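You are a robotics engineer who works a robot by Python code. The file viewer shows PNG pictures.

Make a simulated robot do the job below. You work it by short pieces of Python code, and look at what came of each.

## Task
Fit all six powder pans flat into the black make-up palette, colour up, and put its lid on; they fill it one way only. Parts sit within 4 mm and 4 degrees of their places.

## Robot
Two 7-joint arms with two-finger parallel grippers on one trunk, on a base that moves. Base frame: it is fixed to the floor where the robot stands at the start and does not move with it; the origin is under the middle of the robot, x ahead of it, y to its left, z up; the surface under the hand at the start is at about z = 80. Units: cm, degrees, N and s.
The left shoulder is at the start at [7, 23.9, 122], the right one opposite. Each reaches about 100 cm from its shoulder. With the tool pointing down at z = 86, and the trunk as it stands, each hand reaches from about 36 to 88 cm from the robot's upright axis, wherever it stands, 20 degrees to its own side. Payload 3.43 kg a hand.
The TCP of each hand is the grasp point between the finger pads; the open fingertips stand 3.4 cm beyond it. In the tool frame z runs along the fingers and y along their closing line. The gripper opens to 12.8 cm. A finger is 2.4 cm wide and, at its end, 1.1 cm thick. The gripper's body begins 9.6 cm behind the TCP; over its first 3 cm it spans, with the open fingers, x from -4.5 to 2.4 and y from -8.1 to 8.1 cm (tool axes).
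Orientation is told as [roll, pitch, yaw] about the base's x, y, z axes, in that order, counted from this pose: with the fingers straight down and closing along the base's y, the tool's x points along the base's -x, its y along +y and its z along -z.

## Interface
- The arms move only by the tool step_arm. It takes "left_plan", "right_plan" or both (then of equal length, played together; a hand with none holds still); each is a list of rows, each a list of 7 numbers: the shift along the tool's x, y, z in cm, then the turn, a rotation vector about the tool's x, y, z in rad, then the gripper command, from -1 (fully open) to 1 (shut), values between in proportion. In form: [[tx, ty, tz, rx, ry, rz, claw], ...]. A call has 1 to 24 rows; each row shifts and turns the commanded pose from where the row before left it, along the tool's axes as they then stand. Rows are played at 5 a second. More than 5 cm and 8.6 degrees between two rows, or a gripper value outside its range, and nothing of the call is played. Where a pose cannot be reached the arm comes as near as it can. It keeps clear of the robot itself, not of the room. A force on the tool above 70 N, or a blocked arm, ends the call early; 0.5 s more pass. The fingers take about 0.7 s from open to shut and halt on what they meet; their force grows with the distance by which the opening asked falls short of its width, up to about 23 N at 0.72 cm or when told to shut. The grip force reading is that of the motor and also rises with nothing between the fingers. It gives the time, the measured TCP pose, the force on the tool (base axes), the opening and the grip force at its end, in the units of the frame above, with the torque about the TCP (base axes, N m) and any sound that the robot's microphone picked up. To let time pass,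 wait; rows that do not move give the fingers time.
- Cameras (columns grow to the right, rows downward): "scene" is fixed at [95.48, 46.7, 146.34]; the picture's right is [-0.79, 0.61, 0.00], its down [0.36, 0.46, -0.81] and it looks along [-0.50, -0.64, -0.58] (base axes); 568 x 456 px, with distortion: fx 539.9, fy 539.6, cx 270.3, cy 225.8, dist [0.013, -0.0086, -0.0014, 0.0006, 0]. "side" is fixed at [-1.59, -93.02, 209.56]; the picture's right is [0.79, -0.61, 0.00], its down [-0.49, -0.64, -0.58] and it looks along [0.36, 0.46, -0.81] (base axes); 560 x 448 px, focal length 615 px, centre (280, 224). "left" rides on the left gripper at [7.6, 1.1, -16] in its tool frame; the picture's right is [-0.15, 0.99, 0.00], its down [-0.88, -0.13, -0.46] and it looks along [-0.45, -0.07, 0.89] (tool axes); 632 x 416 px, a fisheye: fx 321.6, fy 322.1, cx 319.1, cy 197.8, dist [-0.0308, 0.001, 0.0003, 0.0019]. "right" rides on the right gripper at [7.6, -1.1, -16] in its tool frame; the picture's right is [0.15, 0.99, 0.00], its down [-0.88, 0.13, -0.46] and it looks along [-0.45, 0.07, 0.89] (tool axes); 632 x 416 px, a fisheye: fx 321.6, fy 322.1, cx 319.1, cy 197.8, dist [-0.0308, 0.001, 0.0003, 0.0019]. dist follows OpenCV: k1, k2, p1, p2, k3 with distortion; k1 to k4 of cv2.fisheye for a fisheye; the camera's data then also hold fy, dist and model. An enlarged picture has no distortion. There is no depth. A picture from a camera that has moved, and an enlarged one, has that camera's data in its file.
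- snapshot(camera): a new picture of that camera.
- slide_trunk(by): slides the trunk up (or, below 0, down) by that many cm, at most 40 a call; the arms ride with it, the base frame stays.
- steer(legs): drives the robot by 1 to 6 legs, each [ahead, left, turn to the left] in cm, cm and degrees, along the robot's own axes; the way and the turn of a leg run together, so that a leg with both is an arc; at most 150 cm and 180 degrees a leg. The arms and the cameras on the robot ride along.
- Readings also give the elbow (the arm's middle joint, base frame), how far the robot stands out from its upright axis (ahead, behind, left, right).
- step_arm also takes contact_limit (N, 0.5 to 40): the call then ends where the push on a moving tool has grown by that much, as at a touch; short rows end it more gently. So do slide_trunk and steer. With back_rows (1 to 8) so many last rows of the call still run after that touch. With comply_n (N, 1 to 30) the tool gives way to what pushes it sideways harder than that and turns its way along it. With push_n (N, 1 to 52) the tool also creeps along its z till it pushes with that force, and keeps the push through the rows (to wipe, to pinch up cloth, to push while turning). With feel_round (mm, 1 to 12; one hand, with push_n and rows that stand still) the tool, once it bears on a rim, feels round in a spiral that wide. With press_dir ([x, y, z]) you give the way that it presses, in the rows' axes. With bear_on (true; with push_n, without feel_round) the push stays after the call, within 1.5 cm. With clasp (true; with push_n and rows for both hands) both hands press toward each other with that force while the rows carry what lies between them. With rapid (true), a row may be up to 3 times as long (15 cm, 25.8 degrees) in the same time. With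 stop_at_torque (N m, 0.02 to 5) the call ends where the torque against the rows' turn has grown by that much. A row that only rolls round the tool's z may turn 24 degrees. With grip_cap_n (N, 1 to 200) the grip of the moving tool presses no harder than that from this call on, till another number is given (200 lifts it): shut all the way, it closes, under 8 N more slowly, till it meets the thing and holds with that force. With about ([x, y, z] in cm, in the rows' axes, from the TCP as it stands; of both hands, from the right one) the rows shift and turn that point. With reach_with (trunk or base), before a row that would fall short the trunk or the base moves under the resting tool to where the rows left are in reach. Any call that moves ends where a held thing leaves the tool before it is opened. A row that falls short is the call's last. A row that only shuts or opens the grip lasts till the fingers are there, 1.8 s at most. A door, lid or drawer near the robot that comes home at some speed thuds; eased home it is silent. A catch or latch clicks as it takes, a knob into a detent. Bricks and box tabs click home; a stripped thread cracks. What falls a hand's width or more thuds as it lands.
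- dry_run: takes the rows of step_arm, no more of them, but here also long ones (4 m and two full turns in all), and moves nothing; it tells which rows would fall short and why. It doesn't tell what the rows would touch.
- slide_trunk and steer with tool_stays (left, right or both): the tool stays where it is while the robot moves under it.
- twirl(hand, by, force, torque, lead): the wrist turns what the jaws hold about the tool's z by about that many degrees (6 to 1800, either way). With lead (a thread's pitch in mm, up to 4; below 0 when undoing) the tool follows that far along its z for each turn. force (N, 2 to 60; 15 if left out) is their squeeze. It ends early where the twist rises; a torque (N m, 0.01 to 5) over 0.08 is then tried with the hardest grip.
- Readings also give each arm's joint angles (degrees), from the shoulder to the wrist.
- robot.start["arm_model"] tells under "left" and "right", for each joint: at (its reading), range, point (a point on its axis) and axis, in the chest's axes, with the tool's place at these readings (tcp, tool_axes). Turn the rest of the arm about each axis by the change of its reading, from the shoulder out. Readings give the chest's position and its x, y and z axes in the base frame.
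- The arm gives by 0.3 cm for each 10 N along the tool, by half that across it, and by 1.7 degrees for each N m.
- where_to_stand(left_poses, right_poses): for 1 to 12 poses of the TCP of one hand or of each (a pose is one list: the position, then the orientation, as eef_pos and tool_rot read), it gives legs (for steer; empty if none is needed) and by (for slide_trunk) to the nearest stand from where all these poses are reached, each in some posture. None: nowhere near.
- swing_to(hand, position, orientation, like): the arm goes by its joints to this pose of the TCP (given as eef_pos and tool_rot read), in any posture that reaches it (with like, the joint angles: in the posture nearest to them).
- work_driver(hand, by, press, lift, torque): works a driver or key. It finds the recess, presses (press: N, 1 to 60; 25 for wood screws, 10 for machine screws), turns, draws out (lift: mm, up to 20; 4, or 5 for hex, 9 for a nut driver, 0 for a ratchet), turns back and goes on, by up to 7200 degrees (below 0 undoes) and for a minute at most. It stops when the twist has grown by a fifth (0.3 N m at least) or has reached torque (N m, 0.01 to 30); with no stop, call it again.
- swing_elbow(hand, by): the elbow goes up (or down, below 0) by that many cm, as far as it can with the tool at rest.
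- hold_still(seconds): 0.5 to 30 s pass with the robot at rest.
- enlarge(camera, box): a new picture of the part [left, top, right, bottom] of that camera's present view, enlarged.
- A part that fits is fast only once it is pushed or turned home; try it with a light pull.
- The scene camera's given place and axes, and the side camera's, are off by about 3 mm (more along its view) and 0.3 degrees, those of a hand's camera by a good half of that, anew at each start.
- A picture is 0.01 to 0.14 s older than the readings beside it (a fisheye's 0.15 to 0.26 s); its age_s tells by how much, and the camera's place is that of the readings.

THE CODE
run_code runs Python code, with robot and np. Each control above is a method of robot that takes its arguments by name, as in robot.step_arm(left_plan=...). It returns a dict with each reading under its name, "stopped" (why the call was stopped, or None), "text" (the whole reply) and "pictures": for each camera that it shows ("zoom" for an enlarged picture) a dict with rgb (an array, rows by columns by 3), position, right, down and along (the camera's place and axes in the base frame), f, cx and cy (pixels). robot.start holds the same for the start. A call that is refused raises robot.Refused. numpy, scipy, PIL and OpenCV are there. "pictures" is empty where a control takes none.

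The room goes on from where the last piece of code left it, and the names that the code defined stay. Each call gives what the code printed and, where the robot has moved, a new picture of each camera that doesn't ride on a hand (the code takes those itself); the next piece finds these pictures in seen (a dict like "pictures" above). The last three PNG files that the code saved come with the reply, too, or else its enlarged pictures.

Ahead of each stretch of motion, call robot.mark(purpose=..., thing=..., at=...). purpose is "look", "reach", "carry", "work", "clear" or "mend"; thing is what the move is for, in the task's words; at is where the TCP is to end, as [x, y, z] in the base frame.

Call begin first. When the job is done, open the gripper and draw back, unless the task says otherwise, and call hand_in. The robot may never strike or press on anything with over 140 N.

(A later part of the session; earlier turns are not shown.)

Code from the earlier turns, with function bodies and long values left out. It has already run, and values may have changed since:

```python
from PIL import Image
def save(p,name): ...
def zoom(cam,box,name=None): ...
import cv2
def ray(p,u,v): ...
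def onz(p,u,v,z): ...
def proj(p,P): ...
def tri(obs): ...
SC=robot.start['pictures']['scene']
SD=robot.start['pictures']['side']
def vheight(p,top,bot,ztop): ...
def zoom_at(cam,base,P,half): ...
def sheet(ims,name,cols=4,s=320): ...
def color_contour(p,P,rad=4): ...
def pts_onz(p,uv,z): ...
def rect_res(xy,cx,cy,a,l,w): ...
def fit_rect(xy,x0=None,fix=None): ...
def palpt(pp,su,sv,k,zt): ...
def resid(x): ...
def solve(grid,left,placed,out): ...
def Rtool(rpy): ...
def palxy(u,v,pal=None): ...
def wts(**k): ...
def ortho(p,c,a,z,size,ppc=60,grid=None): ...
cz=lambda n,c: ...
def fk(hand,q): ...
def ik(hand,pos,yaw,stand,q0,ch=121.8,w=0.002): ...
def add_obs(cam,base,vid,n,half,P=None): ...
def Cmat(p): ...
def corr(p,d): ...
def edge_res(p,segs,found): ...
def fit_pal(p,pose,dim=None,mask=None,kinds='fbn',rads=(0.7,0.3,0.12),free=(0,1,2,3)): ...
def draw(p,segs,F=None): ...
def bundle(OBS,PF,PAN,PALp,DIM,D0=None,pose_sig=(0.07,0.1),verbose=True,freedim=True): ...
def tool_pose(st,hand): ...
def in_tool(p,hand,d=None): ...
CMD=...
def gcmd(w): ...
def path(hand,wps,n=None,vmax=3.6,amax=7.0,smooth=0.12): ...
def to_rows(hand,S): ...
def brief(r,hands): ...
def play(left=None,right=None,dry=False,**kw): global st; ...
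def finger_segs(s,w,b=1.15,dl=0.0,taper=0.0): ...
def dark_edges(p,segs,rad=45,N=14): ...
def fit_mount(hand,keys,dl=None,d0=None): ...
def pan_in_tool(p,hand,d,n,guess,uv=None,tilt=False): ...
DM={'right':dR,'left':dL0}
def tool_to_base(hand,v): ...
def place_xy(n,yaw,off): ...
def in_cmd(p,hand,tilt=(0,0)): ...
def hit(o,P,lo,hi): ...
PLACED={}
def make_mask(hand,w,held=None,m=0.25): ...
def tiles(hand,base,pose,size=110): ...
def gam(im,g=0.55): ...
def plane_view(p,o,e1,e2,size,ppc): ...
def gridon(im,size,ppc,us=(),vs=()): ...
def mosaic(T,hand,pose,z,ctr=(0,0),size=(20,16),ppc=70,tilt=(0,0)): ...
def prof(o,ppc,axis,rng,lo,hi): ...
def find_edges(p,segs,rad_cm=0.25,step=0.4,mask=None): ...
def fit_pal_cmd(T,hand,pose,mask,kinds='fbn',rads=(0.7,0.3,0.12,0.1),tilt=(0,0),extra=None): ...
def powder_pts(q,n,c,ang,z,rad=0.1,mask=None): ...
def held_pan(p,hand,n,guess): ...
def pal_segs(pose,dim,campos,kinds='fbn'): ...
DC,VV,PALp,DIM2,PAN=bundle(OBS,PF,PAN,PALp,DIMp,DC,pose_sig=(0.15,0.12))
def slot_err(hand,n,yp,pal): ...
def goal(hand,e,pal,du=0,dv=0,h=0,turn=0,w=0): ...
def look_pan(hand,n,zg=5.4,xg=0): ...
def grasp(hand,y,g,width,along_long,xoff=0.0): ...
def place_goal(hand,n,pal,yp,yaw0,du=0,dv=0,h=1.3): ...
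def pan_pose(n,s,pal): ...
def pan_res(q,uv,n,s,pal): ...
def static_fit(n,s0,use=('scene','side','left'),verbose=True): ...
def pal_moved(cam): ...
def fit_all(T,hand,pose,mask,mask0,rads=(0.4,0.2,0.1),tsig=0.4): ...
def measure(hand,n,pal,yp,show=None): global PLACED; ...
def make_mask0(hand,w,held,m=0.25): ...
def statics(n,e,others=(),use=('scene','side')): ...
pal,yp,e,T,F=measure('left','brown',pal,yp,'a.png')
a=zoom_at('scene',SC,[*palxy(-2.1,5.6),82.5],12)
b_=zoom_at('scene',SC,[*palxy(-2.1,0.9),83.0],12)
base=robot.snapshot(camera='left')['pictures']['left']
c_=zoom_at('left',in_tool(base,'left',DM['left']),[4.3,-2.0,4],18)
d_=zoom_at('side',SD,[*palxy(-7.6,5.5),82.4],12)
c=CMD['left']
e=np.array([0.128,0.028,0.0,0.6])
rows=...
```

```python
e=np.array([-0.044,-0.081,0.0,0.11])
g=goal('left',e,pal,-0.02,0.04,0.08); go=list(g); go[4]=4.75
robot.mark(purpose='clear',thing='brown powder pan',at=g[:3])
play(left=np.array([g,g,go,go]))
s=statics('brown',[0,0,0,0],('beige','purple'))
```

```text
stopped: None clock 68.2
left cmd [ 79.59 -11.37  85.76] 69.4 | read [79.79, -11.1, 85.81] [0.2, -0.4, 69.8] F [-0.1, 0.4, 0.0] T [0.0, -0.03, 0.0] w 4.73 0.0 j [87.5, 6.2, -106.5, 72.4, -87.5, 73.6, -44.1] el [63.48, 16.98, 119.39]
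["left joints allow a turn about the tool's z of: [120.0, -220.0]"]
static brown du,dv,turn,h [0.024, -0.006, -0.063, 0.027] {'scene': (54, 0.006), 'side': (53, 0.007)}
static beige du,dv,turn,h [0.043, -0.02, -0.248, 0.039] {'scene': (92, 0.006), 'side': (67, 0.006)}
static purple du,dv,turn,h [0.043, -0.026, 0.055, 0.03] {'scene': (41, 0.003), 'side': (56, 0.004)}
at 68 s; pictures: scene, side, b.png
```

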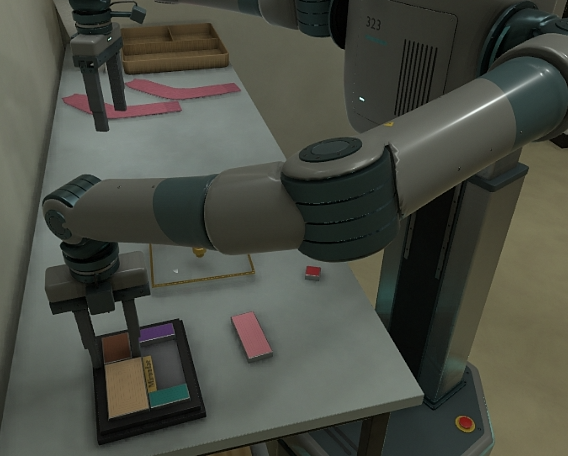

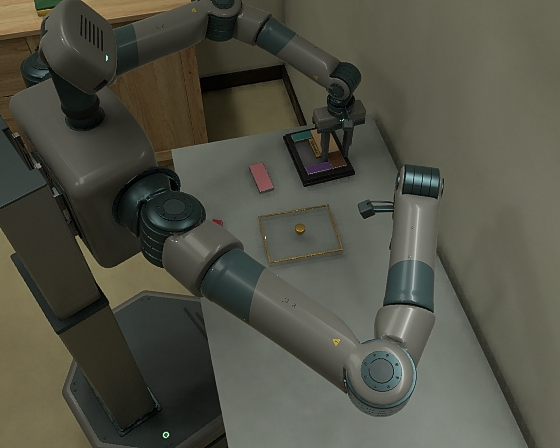

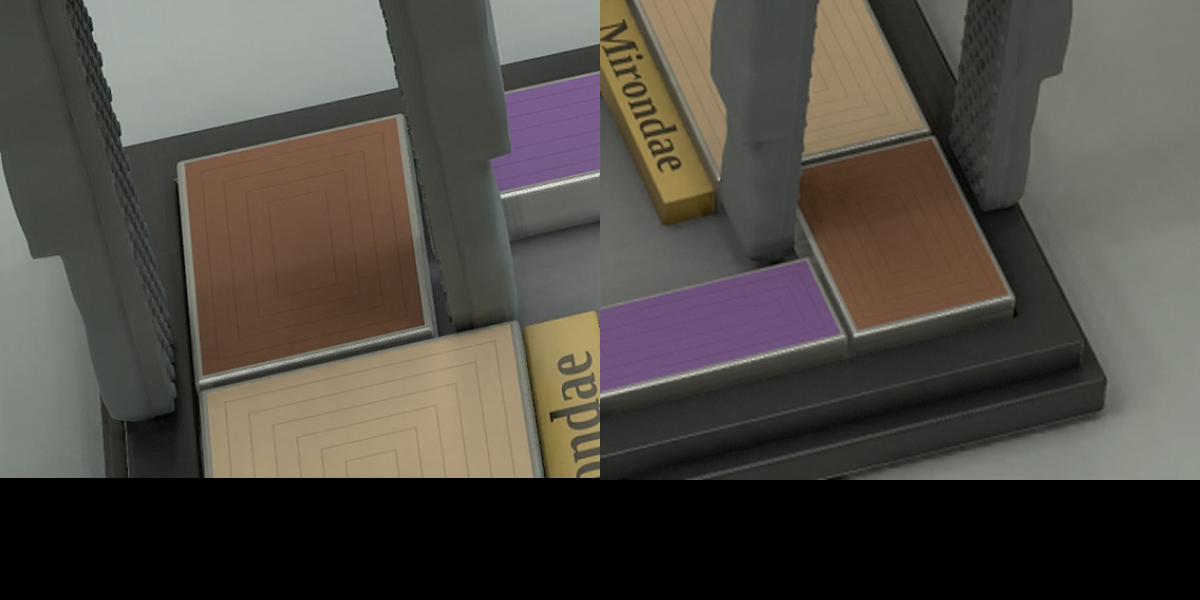

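```python
PLACED['brown']=np.array([0.024,-0.006,-0.06,0.025]); PLACED['beige']=np.array([0.04,-0.02,-0.25,0.03])
c=CMD['left']; yr=np.degrees(PAN['red'][2])+90; tx,ty=PAN['red'][:2]+[-0.1,-0.1]; eu=np.array([np.cos(pal[2]),np.sin(pal[2])])
p0=c['p'].copy(); first=np.array([[*(p0[:2]-0.12*eu),p0[2]+0.3,c['yaw'],4.75],[*(p0[:2]-0.15*eu),p0[2]+1.4,c['yaw'],4.75]])
keep=dict(c); CMD['left']=dict(c,p=first[-1,:3].copy())
S=path('left',[[p0[0]-0.6,p0[1]-0.1,90,c['yaw']-1,4.8],[60,-10.5,92,55,5],[tx+1.5,ty,90,yr+1,5.2],[tx,ty,86.0,yr,5.2]],n=18); CMD['left']=keep
S=np.r_[first,S]; play(left=S,dry=True)
robot.mark(purpose='reach',thing='red powder pan',at=[tx,ty,86.0])
play(left=S)
y=look_pan('left','red',5.1)
for n in PLACED: static_fit(n,PLACED[n],('scene','side'))
```

```text
20 every row is in reach
stopped: None clock 72.6
left cmd [41.41 -9.56 86.  ] 41.79 | read [41.31, -9.35, 85.99] [0.5, -0.3, 42.2] F [0.3, -0.1, -0.3] T [-0.01, 0.0, -0.02] w 5.18 0.0 j [86.7, 2.6, -113.2, 138.0, -109.8, 77.5, 0.5] el [63.1, 14.61, 118.43]
["left joints allow a turn about the tool's z of: [190.0, -180.0]"]
red in tool [  0.03  -0.17 -89.54   5.33] err 0.0011 size [2.41 2.41] | with tilt [  0.03  -0.17 -89.43   5.33   0.55   0.19] 0.0002
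static purple du,dv,turn,h [0.043, -0.03, 0.059, 0.029] {'scene': (56, 0.003), 'side': (56, 0.004)}
static teal du,dv,turn,h [0.024, -0.02, 0.264, 0.026] {'scene': (46, 0.003), 'side': (46, 0.003)}
static beige du,dv,turn,h [0.04, -0.017, -0.267, 0.037] {'scene': (92, 0.005), 'side': (92, 0.005)}
static brown du,dv,turn,h [0.022, -0.006, -0.06, 0.025] {'scene': (54, 0.006), 'side': (54, 0.007)}
at 73 s; pictures: scene, side, a.png
```

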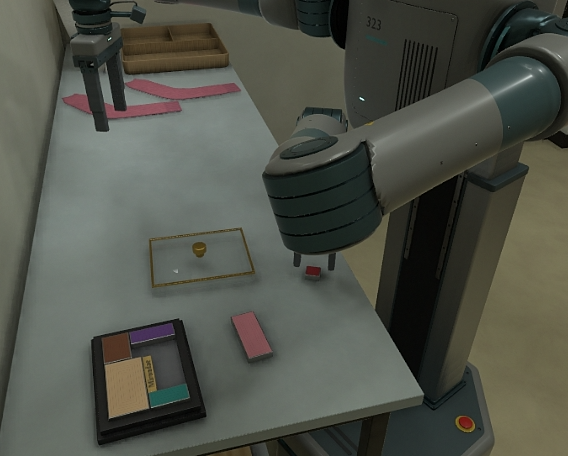

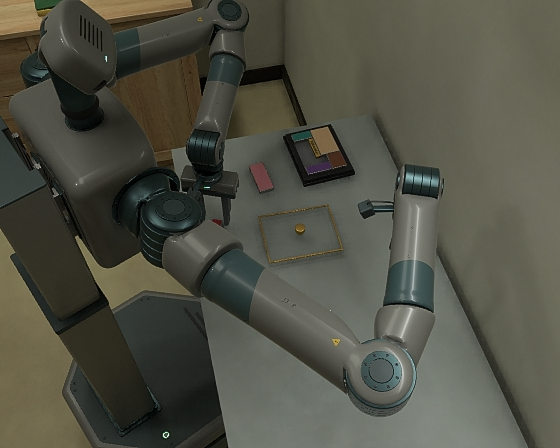

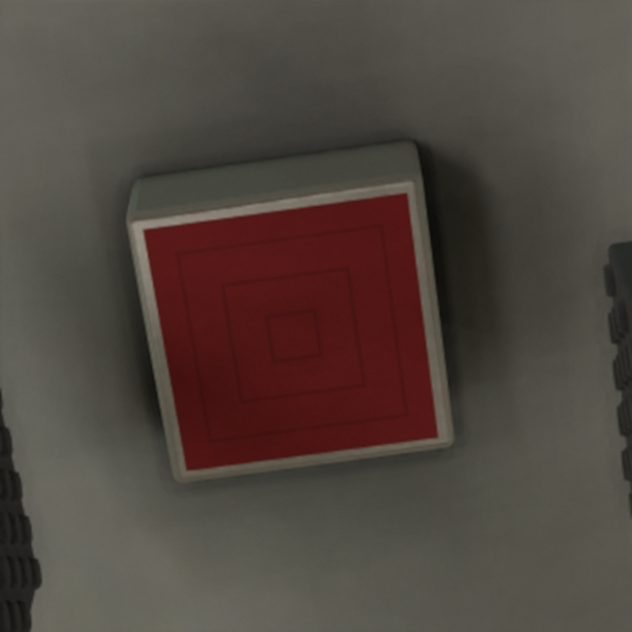

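```python
q=corr(zoom_at('scene',corr(SC,DC['scene']),[*PAN['red'][:2],82.5],26),DC['scene']); im=gam(q['rgb'],0.7).copy()
Rm=Rtool([0.5,-0.3,42.2]); top=np.array([*PAN['red'][:2],PALp[3]+1.2])
for dz,col in((0,(0,255,0)),):
    tcp=top-Rm@np.array([y[0],y[1],y[3]])
    for s_ in(-1,1):
        P=[tcp+Rm@np.array(v) for v in[(1.16,s_*2.6,3.4),(-1.16,s_*2.6,3.4),(-1.16,s_*3.6,3.4),(1.16,s_*3.6,3.4)]]
        cv2.polylines(im,[(proj(q,P)*16).astype(np.int32)],True,col,1,cv2.LINE_AA,4)
P=[top+Rm@np.array([a*1.21,b*1.21,0]) for a,b in[(1,1),(1,-1),(-1,-1),(-1,1)]]; cv2.polylines(im,[(proj(q,P)*16).astype(np.int32)],True,(0,255,255),1,cv2.LINE_AA,4)
print(proj(q,[top,top+[0,0,1]])); Image.fromarray(cv2.resize(im,None,fx=1.6,fy=1.6)).save('a.png')
```

```text
[[283.46 268.4 ]
 [285.76 232.47]]
at 73 s; pictures: a.png
```

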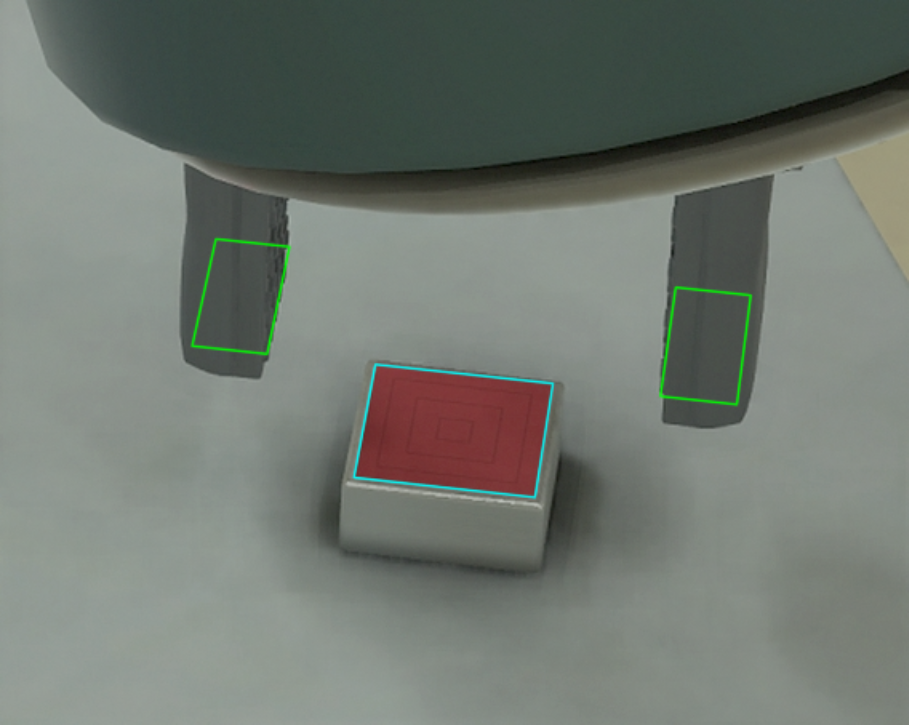

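```python
S=grasp('left',y,0.17,2.7,True,xoff=-0.1); print(S[-1])
robot.mark(purpose='reach',thing='red powder pan',at=S[-1,:3].tolist())
play(left=S,grip_cap_n=12)
yp=look_pan('left','red',3.2)
q=zoom_at('scene',corr(SC,DC['scene']),[*PAN['red'][:2],81.5],20); Image.fromarray(gam(q['rgb'],0.7)).save('b.png')
```

```text
[41.42 -9.77 83.9  41.33  0.  ]
stopped: None clock 74.6
left cmd [41.42 -9.77 83.9 ] 41.33 | read [41.45, -9.62, 84.03] [0.5, -0.4, 41.5] F [0.3, 0.4, -0.6] T [-0.02, -0.04, -0.02] w 2.68 11.2 j [85.3, 2.2, -115.6, 136.1, -112.1, 76.4, -0.9] el [63.24, 14.41, 117.43]
["left joints allow a turn about the tool's z of: [190.0, -190.0]"]
red in tool [-0.08 -0.    0.18  3.01] err 0.0014 size [2.41 2.41] | with tilt [-0.08 -0.    0.29  3.    0.47  0.15] 0.0005
at 75 s; pictures: scene, side, a.png, b.png
```

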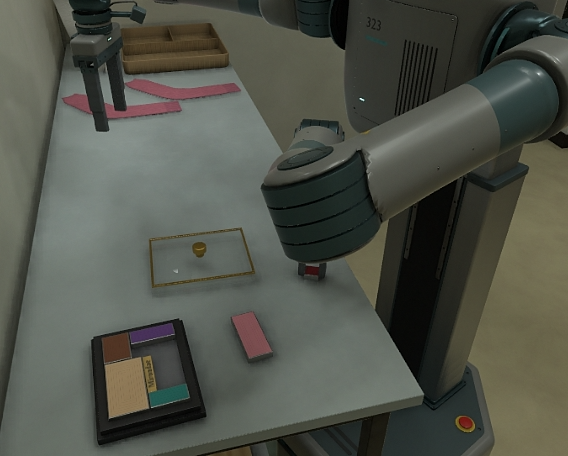

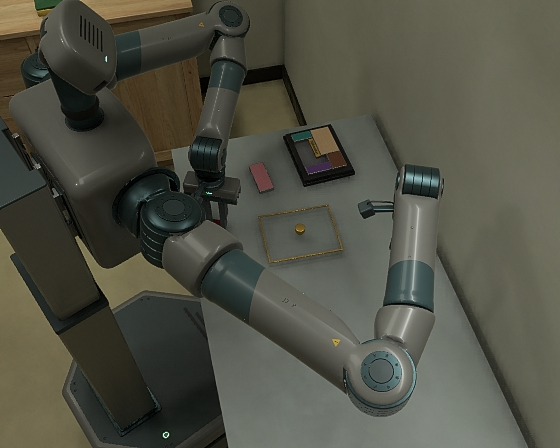

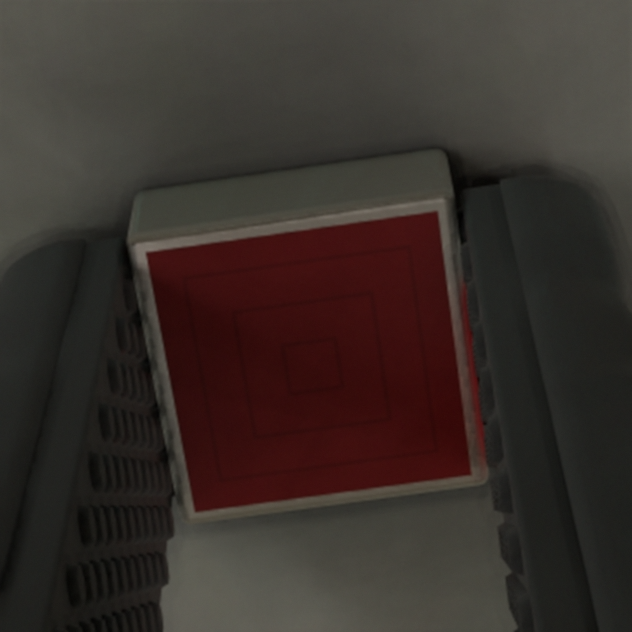

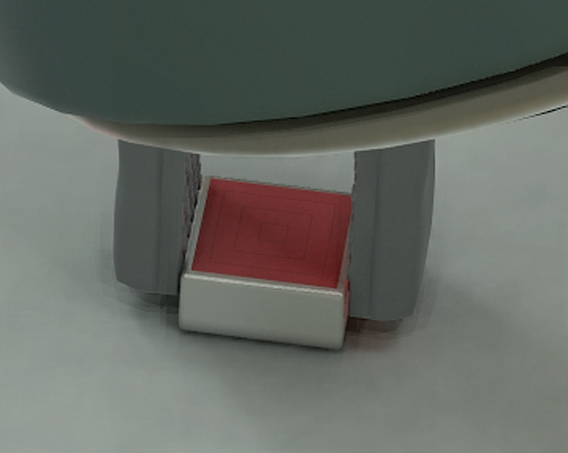

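```python
pal=np.array([77.55,-6.92,np.radians(69.45),79.55])
g=place_goal('left','red',pal,yp,70,0.2,-1.6,1.6); print(g); c=CMD['left']
S=path('left',[[c['p'][0]+0.5,c['p'][1],88.5,c['yaw']+1,0],[58,-9.6,91,55,0],[g[0]-0.5,g[1],90,g[3],0],g],n=19)
robot.mark(purpose='carry',thing='red powder pan',at=g[:3])
play(left=S)
pal,yp,e,T,F=measure('left','red',pal,yp,'a.png')
s=statics('red',e)
```

```text
[np.float64(74.85894496236607), np.float64(-9.53650576412861), np.float64(87.11204254302724), np.float64(69.63216891585142), 0]
stopped: None clock 78.8
left cmd [74.86 -9.54 87.11] 69.63 | read [74.98, -9.18, 87.21] [-0.2, -0.3, 69.5] F [0.2, 0.1, -0.6] T [0.0, 0.03, -0.03] w 2.64 10.3 j [89.5, 11.7, -106.8, 86.9, -90.0, 73.1, -35.1] el [62.96, 21.34, 120.83]
["left joints allow a turn about the tool's z of: [130.0, -210.0]"]
red in tool [ -0.08   0.   -89.81   3.02] err 0.0009 size [2.42 2.41] | with tilt [ -0.08   0.   -89.73   3.01   0.36   0.17] 0.0002
pal [77.48 -7.09] ang 69.84 z 79.45 tilt [-0.1  -0.19] {'purple': (134, 0.004), 'brown': (89, 0.006), 'beige': (56, 0.001), 'b3': (33, -0.002), 'v3': (28, 0.055)}
red: du 0.409 dv -1.625 turn -0.40 height 1.69
static red du,dv,turn,h [0.376, -1.606, -0.51, 1.482] {'scene': (28, 0.005), 'side': (23, 0.009)}
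at 79 s; pictures: scene, side, a.png, b.png
```

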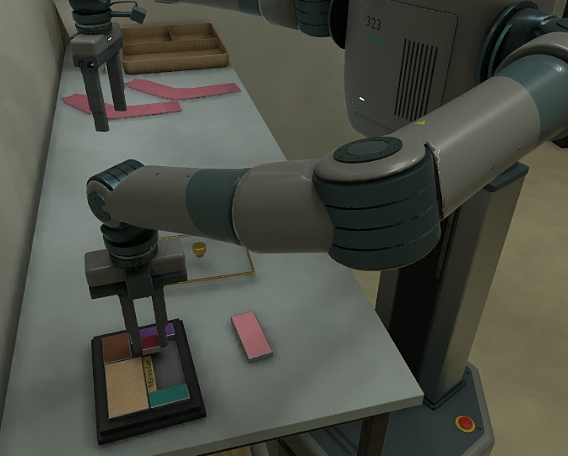

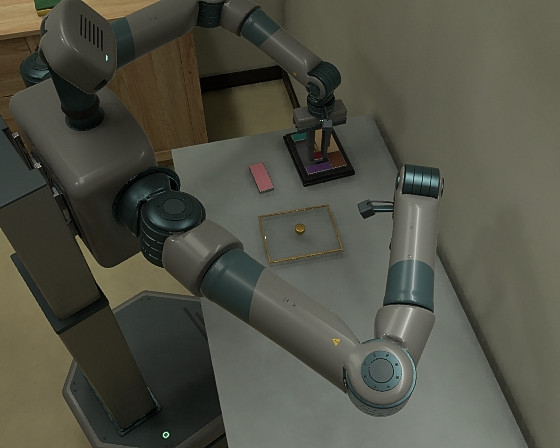

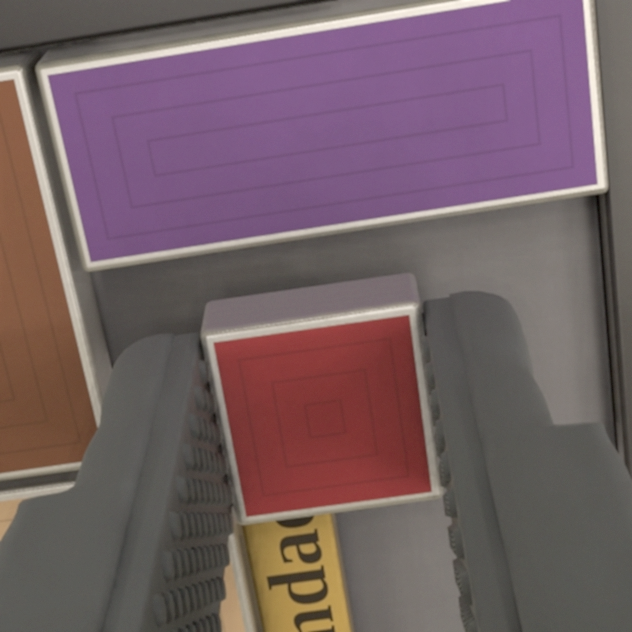

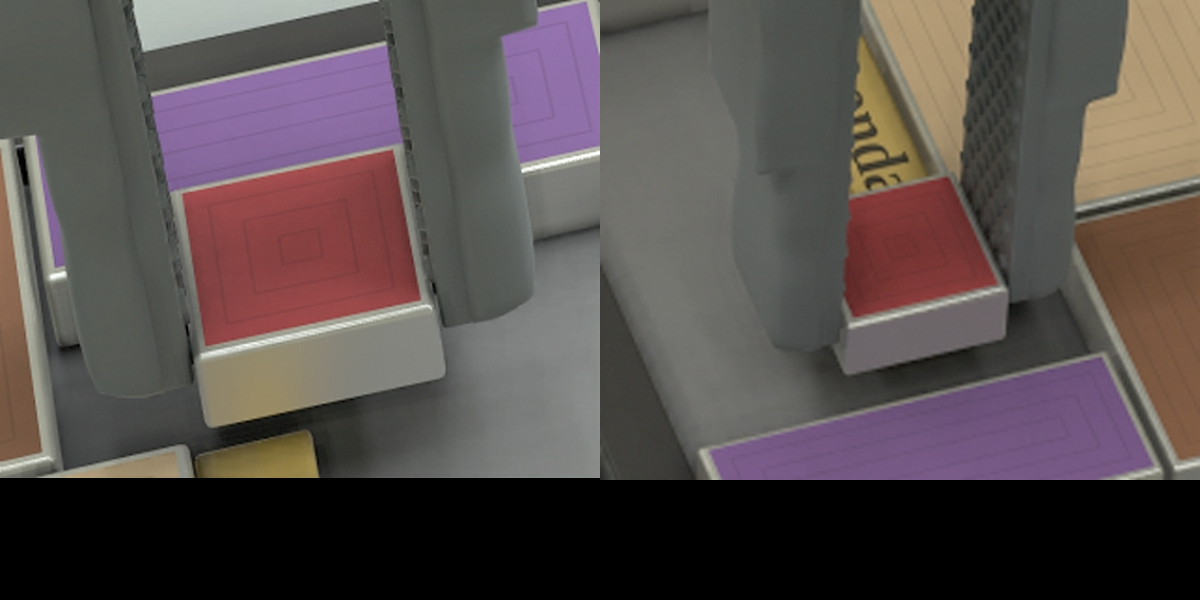

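```python
e=np.array([0.38,-1.61,-0.45,1.47])
rows=[goal('left',e,pal,0.25,-1.6,1.15,-0.2),goal('left',e,pal,0.07,-1.6,1.03,-0.1),goal('left',e,pal,-0.15,-1.6,1.0,-0.1)]
robot.mark(purpose='carry',thing='red powder pan',at=rows[-1][:3])
play(left=np.array(rows),contact_limit=3.5)
s=statics('red',[-0.1,-1.6,0,1.0],('purple',))
```

```text
stopped: None clock 79.9
left cmd [ 74.69 -10.04  86.64] 69.98 | read [74.94, -9.78, 86.84] [0.0, -0.4, 70.0] F [0.3, 1.3, -0.1] T [0.09, 0.01, -0.06] w 2.64 10.5 j [89.1, 10.8, -106.9, 86.2, -90.2, 73.2, -34.4] el [63.01, 20.34, 120.5]
["left joints allow a turn about the tool's z of: [130.0, -210.0]"]
static red du,dv,turn,h [-0.139, -1.483, -0.001, 1.025] {'scene': (28, 0.004), 'side': (23, 0.01)}
static purple du,dv,turn,h [-0.041, -0.024, -0.079, 0.029] {'scene': (23, 0.004), 'side': (56, 0.003)}
at 80 s; pictures: scene, side, b.png
```

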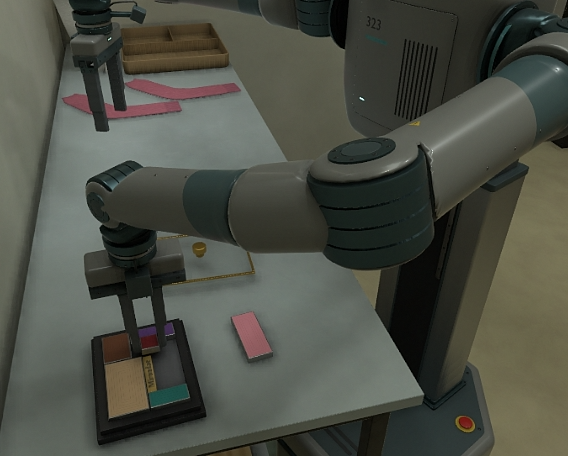

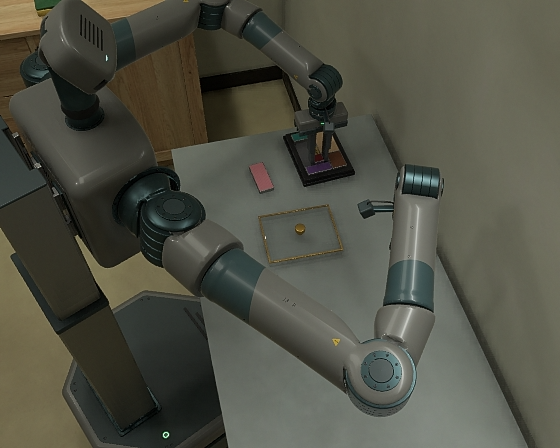

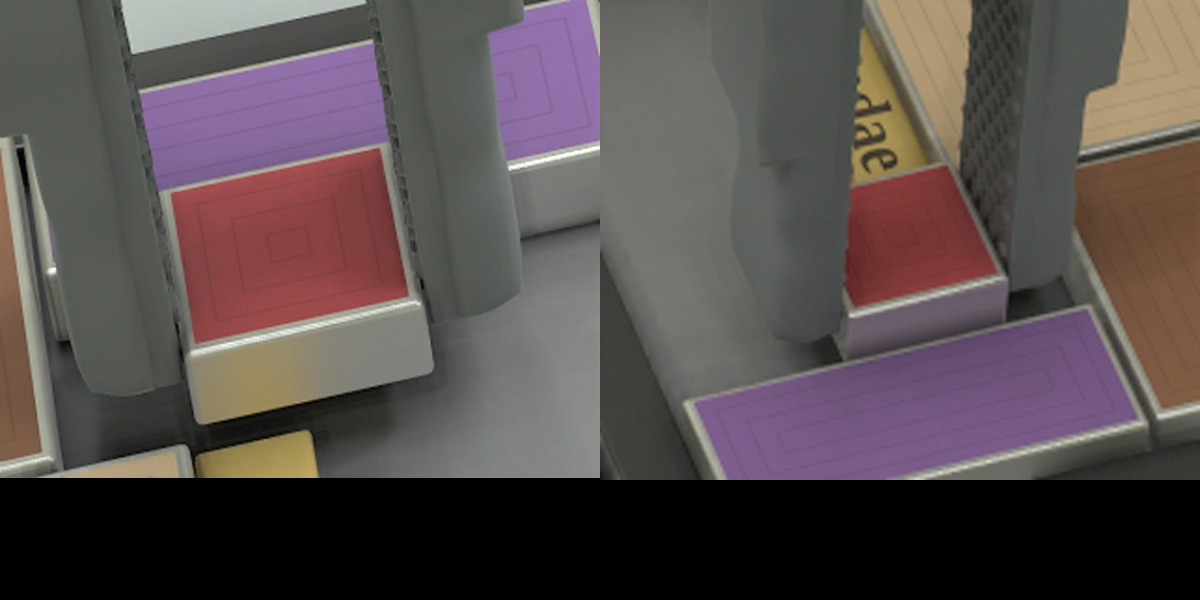

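```python
PLACED['purple']=np.array([-0.041,-0.025,-0.08,0.025])
e=np.array([-0.15,-1.483,0.0,1.0])
rows=[goal('left',e,pal,-0.04,-1.3,0.98),goal('left',e,pal,-0.02,-0.8,0.93),goal('left',e,pal,-0.02,-0.3,0.86),goal('left',e,pal,-0.02,0.04,0.78)]
robot.mark(purpose='carry',thing='red powder pan',at=rows[-1][:3])
play(left=np.array(rows),contact_limit=3.5)
s=statics('red',[-0.03,0,0,0.8],('purple','brown'))
```

```text
stopped: None clock 81.1
left cmd [ 76.16 -10.44  86.42] 69.98 | read [76.23, -10.19, 86.61] [-0.1, -0.3, 70.0] F [-1.1, 0.9, -0.1] T [0.0, 0.03, 0.01] w 2.64 10.9 j [88.5, 9.7, -106.6, 82.5, -89.6, 73.2, -36.9] el [63.02, 19.73, 120.21]
["left joints allow a turn about the tool's z of: [130.0, -210.0]"]
static red du,dv,turn,h [-0.126, -0.048, -0.033, 0.739] {'scene': (28, 0.006), 'side': (22, 0.004)}
static purple du,dv,turn,h [-0.037, 0.007, -0.066, 0.029] {'scene': (38, 0.004), 'side': (56, 0.003)}
static brown du,dv,turn,h [0.024, -0.005, -0.043, 0.025] {'scene': (33, 0.007), 'side': (42, 0.004)}
at 81 s; pictures: scene, side, b.png
```

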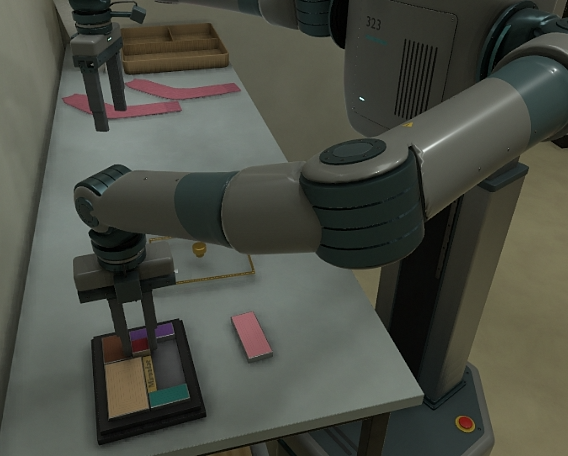

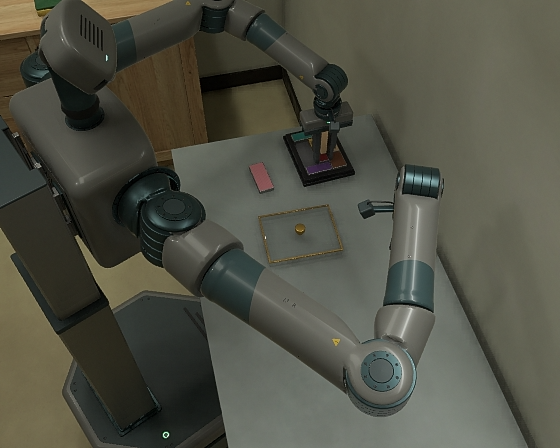

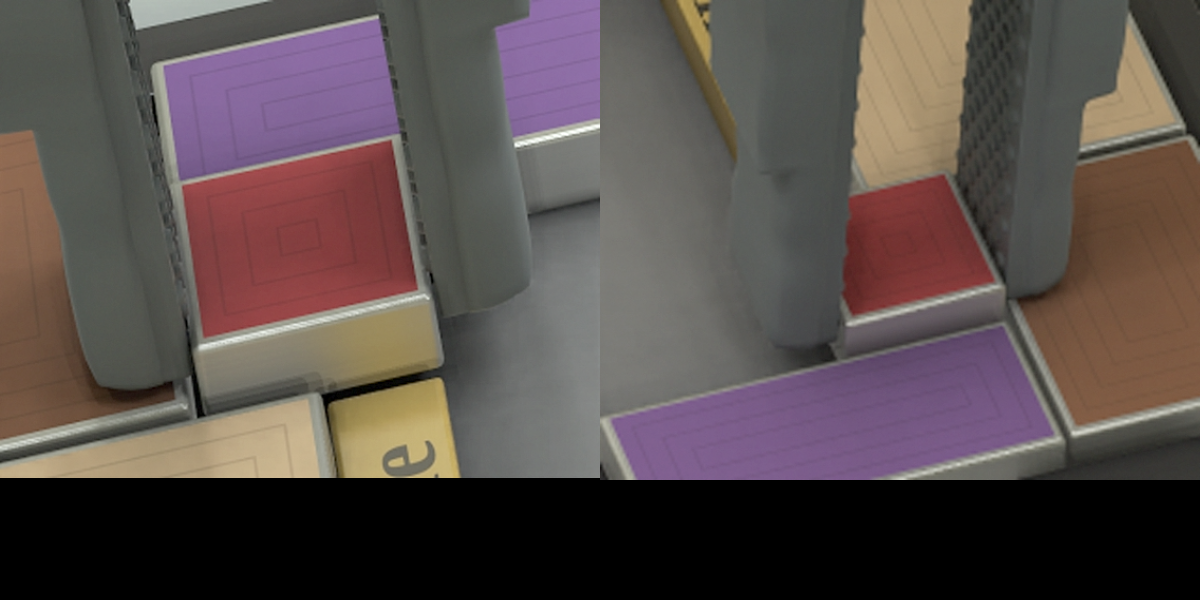

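```python
e=np.array([-0.13,-0.048,0.0,0.72])
g=goal('left',e,pal,-0.02,0.04,0.73); go=list(g); go[4]=3.25
robot.mark(purpose='clear',thing='red powder pan',at=g[:3])
play(left=np.array([g,g,g,go,go]))
s=statics('red',[0,0,0,0],('purple','brown'))
base=robot.snapshot(camera='left')['pictures']['left']; Image.fromarray(gam(zoom_at('left',in_tool(base,'left'),[0.5,0,3.7],55)['rgb'],0.7)).save('a.png')
```

```text
stopped: None clock 82.6
left cmd [ 76.28 -10.37  86.43] 69.98 | read [76.41, -10.13, 86.51] [-0.1, -0.3, 70.0] F [0.4, -0.8, -0.3] T [-0.02, -0.01, -0.01] w 3.26 0.1 j [88.5, 9.6, -106.5, 82.2, -89.6, 73.3, -37.2] el [63.49, 19.47, 120.42]
["left joints allow a turn about the tool's z of: [130.0, -210.0]"]
static red du,dv,turn,h [-0.07, 0.087, 0.164, 0.019] {'scene': (28, 0.007), 'side': (26, 0.008)}
static purple du,dv,turn,h [-0.036, 0.006, -0.045, 0.03] {'scene': (47, 0.003), 'side': (56, 0.003)}
static brown du,dv,turn,h [0.025, 0.0, -0.049, 0.026] {'scene': (35, 0.005), 'side': (47, 0.008)}
at 83 s; pictures: scene, side, b.png, a.png
```

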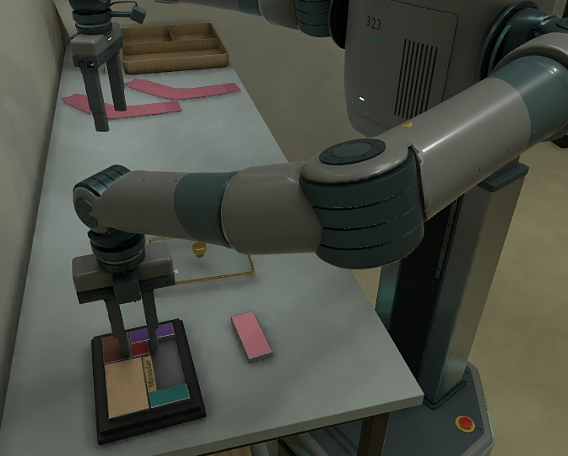

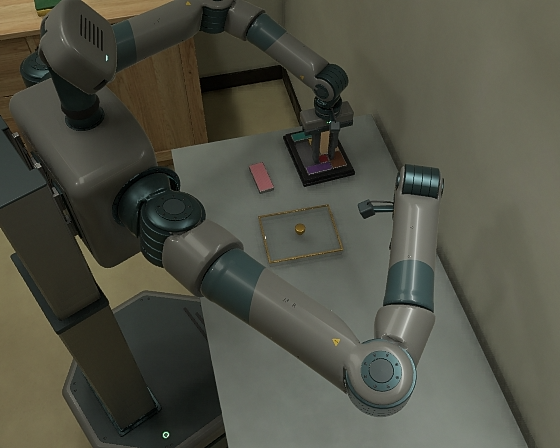

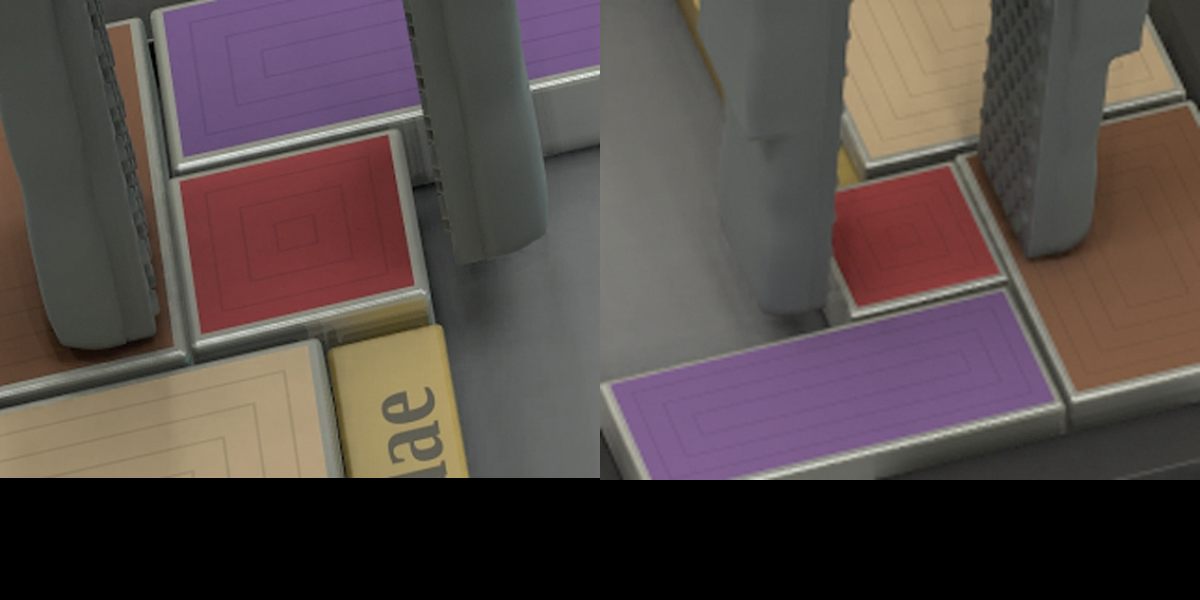

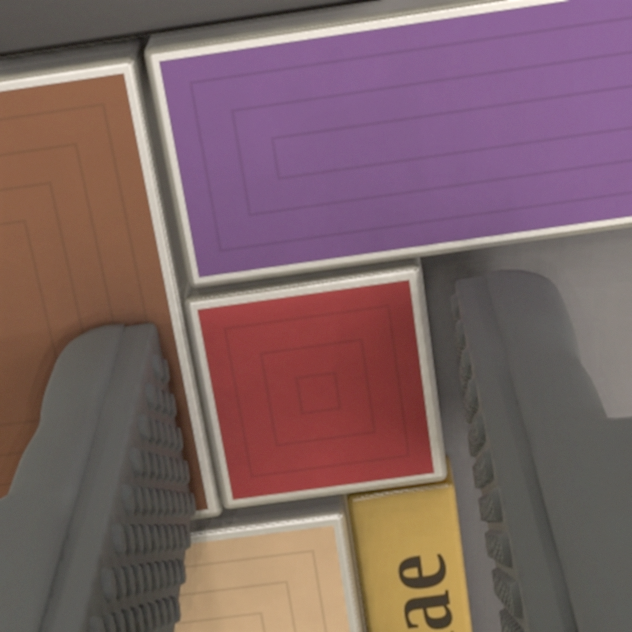

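```python
PLACED['red']=np.array([-0.07,0.087,0.16,0.02]); PLACED['purple']=np.array([-0.036,0.006,-0.05,0.025]); PLACED['brown']=np.array([0.025,0,-0.05,0.025])
c=CMD['left']; yk=np.degrees(PAN['pink'][2])-0.2; tx,ty=PAN['pink'][:2]+[-0.1,-0.15]
S=path('left',[[*c['p'][:2],89,c['yaw'],4],[68,-7,90.5,71,5.5],[tx+0.5,ty,88.8,yk,6.6],[tx,ty,86.0,yk,6.6]],n=13)
robot.mark(purpose='reach',thing='pink powder pan',at=[tx,ty,86.0])
play(left=S)
y=look_pan('left','pink',5.1)
for n in PLACED: static_fit(n,PLACED[n],('scene','side'))
```

```text
stopped: None clock 85.6
left cmd [59.97 -3.92 86.  ] 72.07 | read [59.85, -3.55, 86.3] [0.0, -0.4, 72.2] F [0.1, -0.4, 0.0] T [-0.01, 0.04, 0.0] w 6.55 0.1 j [90.2, 21.0, -111.7, 118.8, -100.9, 71.5, -8.3] el [61.53, 28.04, 121.49]
["left joints allow a turn about the tool's z of: [160.0, -190.0]"]
pink in tool [0.13 0.05 0.05 5.51] err 0.0044 size [9.39 3.81] | with tilt [0.13 0.05 0.07 5.48 0.2  0.45] 0.0007
static purple du,dv,turn,h [-0.036, 0.007, -0.035, 0.03] {'scene': (56, 0.004), 'side': (56, 0.004)}
static teal du,dv,turn,h [0.023, -0.02, 0.27, 0.026] {'scene': (46, 0.003), 'side': (46, 0.004)}
static beige du,dv,turn,h [0.04, -0.017, -0.271, 0.037] {'scene': (92, 0.006), 'side': (92, 0.005)}
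static brown du,dv,turn,h [0.024, 0.003, -0.087, 0.025] {'scene': (54, 0.006), 'side': (54, 0.007)}
static red du,dv,turn,h [-0.069, 0.088, 0.066, 0.018] {'scene': (28, 0.007), 'side': (28, 0.008)}
at 86 s; pictures: scene, side, a.png
```

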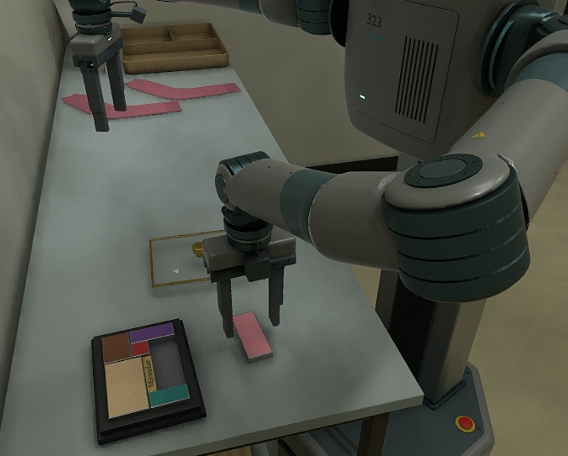

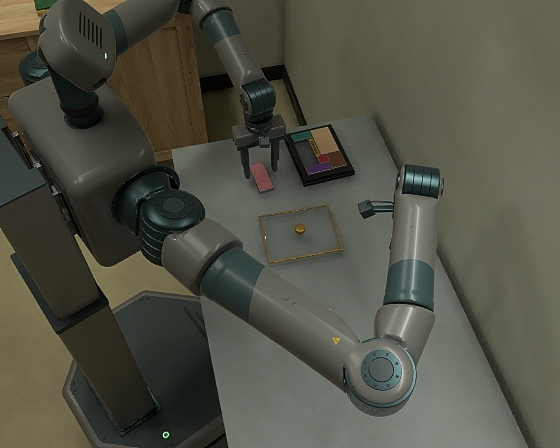

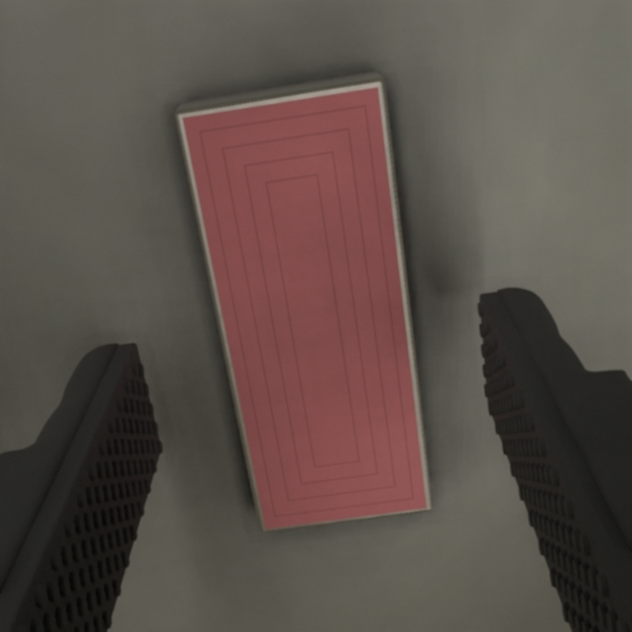

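```python
S=grasp('left',y,0.28,4.1,False,xoff=-0.05); print(S[-1])
robot.mark(purpose='reach',thing='pink powder pan',at=S[-1,:3].tolist())
play(left=S,grip_cap_n=14)
yp=look_pan('left','pink',3.1)
```

```text
[59.87 -4.07 83.61 72.02  0.  ]
stopped: None clock 87.5
left cmd [59.87 -4.07 83.61] 72.02 | read [59.81, -3.79, 83.71] [0.2, -0.4, 72.2] F [-0.6, 0.2, 0.3] T [0.0, -0.02, -0.03] w 4.08 13.8 j [87.8, 20.3, -112.7, 117.3, -103.3, 70.7, -8.2] el [61.58, 27.56, 119.6]
["left joints allow a turn about the tool's z of: [160.0, -200.0]"]
pink in tool [-0.22 -0.01  0.17  2.84] err 0.0047 size [9.43 3.83] | with tilt [-0.21 -0.01  0.22  2.8   0.05  0.41] 0.0017
at 88 s; pictures: scene, side, a.png
```

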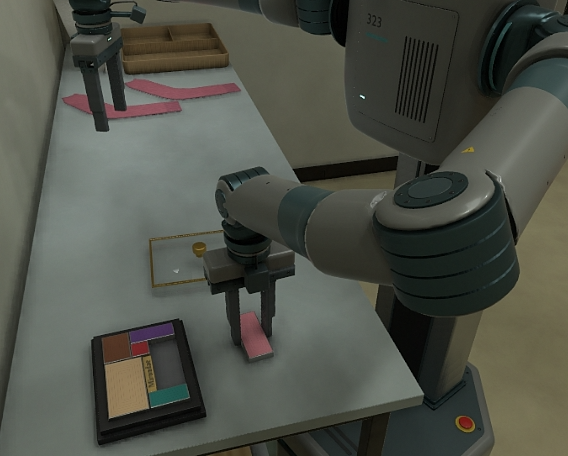

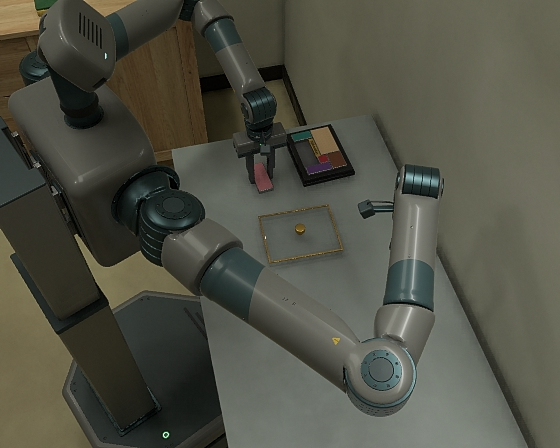

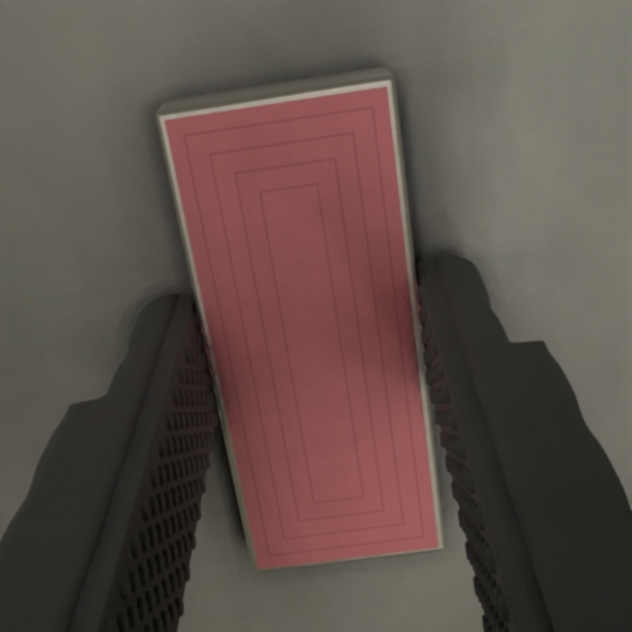

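```python
pal=np.array([77.47,-7.05,np.radians(69.75),79.58])
g=place_goal('left','pink',pal,yp,70,0.0,-0.2,1.55); print(g); c=CMD['left']
S=path('left',[[c['p'][0]+0.3,c['p'][1],87.8,c['yaw'],0],[67,-4.7,89.8,71,0],[g[0]-0.3,g[1],89,g[3],0],g],n=13)
robot.mark(purpose='carry',thing='pink powder pan',at=g[:3])
play(left=S)
pal,yp,e,T,F=measure('left','pink',pal,yp,'a.png')
s=statics('pink',e)
```

```text
[np.float64(73.90364820301998), np.float64(-5.9679203152830835), np.float64(86.92237640203592), np.float64(69.92301402886893), 0]
stopped: None clock 90.5
left cmd [73.9  -5.97 86.92] 69.92 | read [73.86, -5.65, 87.04] [-0.1, -0.1, 70.3] F [0.4, 0.3, -1.3] T [-0.02, 0.0, -0.01] w 4.04 13.3 j [89.0, 16.4, -107.5, 91.7, -91.8, 72.2, -34.0] el [62.21, 24.94, 121.52]
["left joints allow a turn about the tool's z of: [130.0, -200.0]"]
pink in tool [-0.21 -0.01  0.17  2.8 ] err 0.0023 size [9.43 3.82] | with tilt [-0.21 -0.    0.18  2.79 -0.06  0.16] 0.0019
pal [77.51 -7.1 ] ang 69.57 z 79.56 tilt [-0.    0.04] {'b1': (49, -0.016), 'v1': (47, 0.061), 'o2': (48, 0.009), 'purple': (129, 0.004), 'brown': (106, 0.007), 'red': (67, 0.005), 'beige': (61, 0.005), 'teal': (34, 0.006), 'b3': (24, 0.008), 'v3': (22, 0.072)}
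pink: du 0.013 dv -0.262 turn 0.18 height 1.60
static pink du,dv,turn,h [-0.015, -0.242, 0.248, 1.616] {'scene': (82, 0.004), 'side': (62, 0.006)}
at 91 s; pictures: scene, side, a.png, b.png
```

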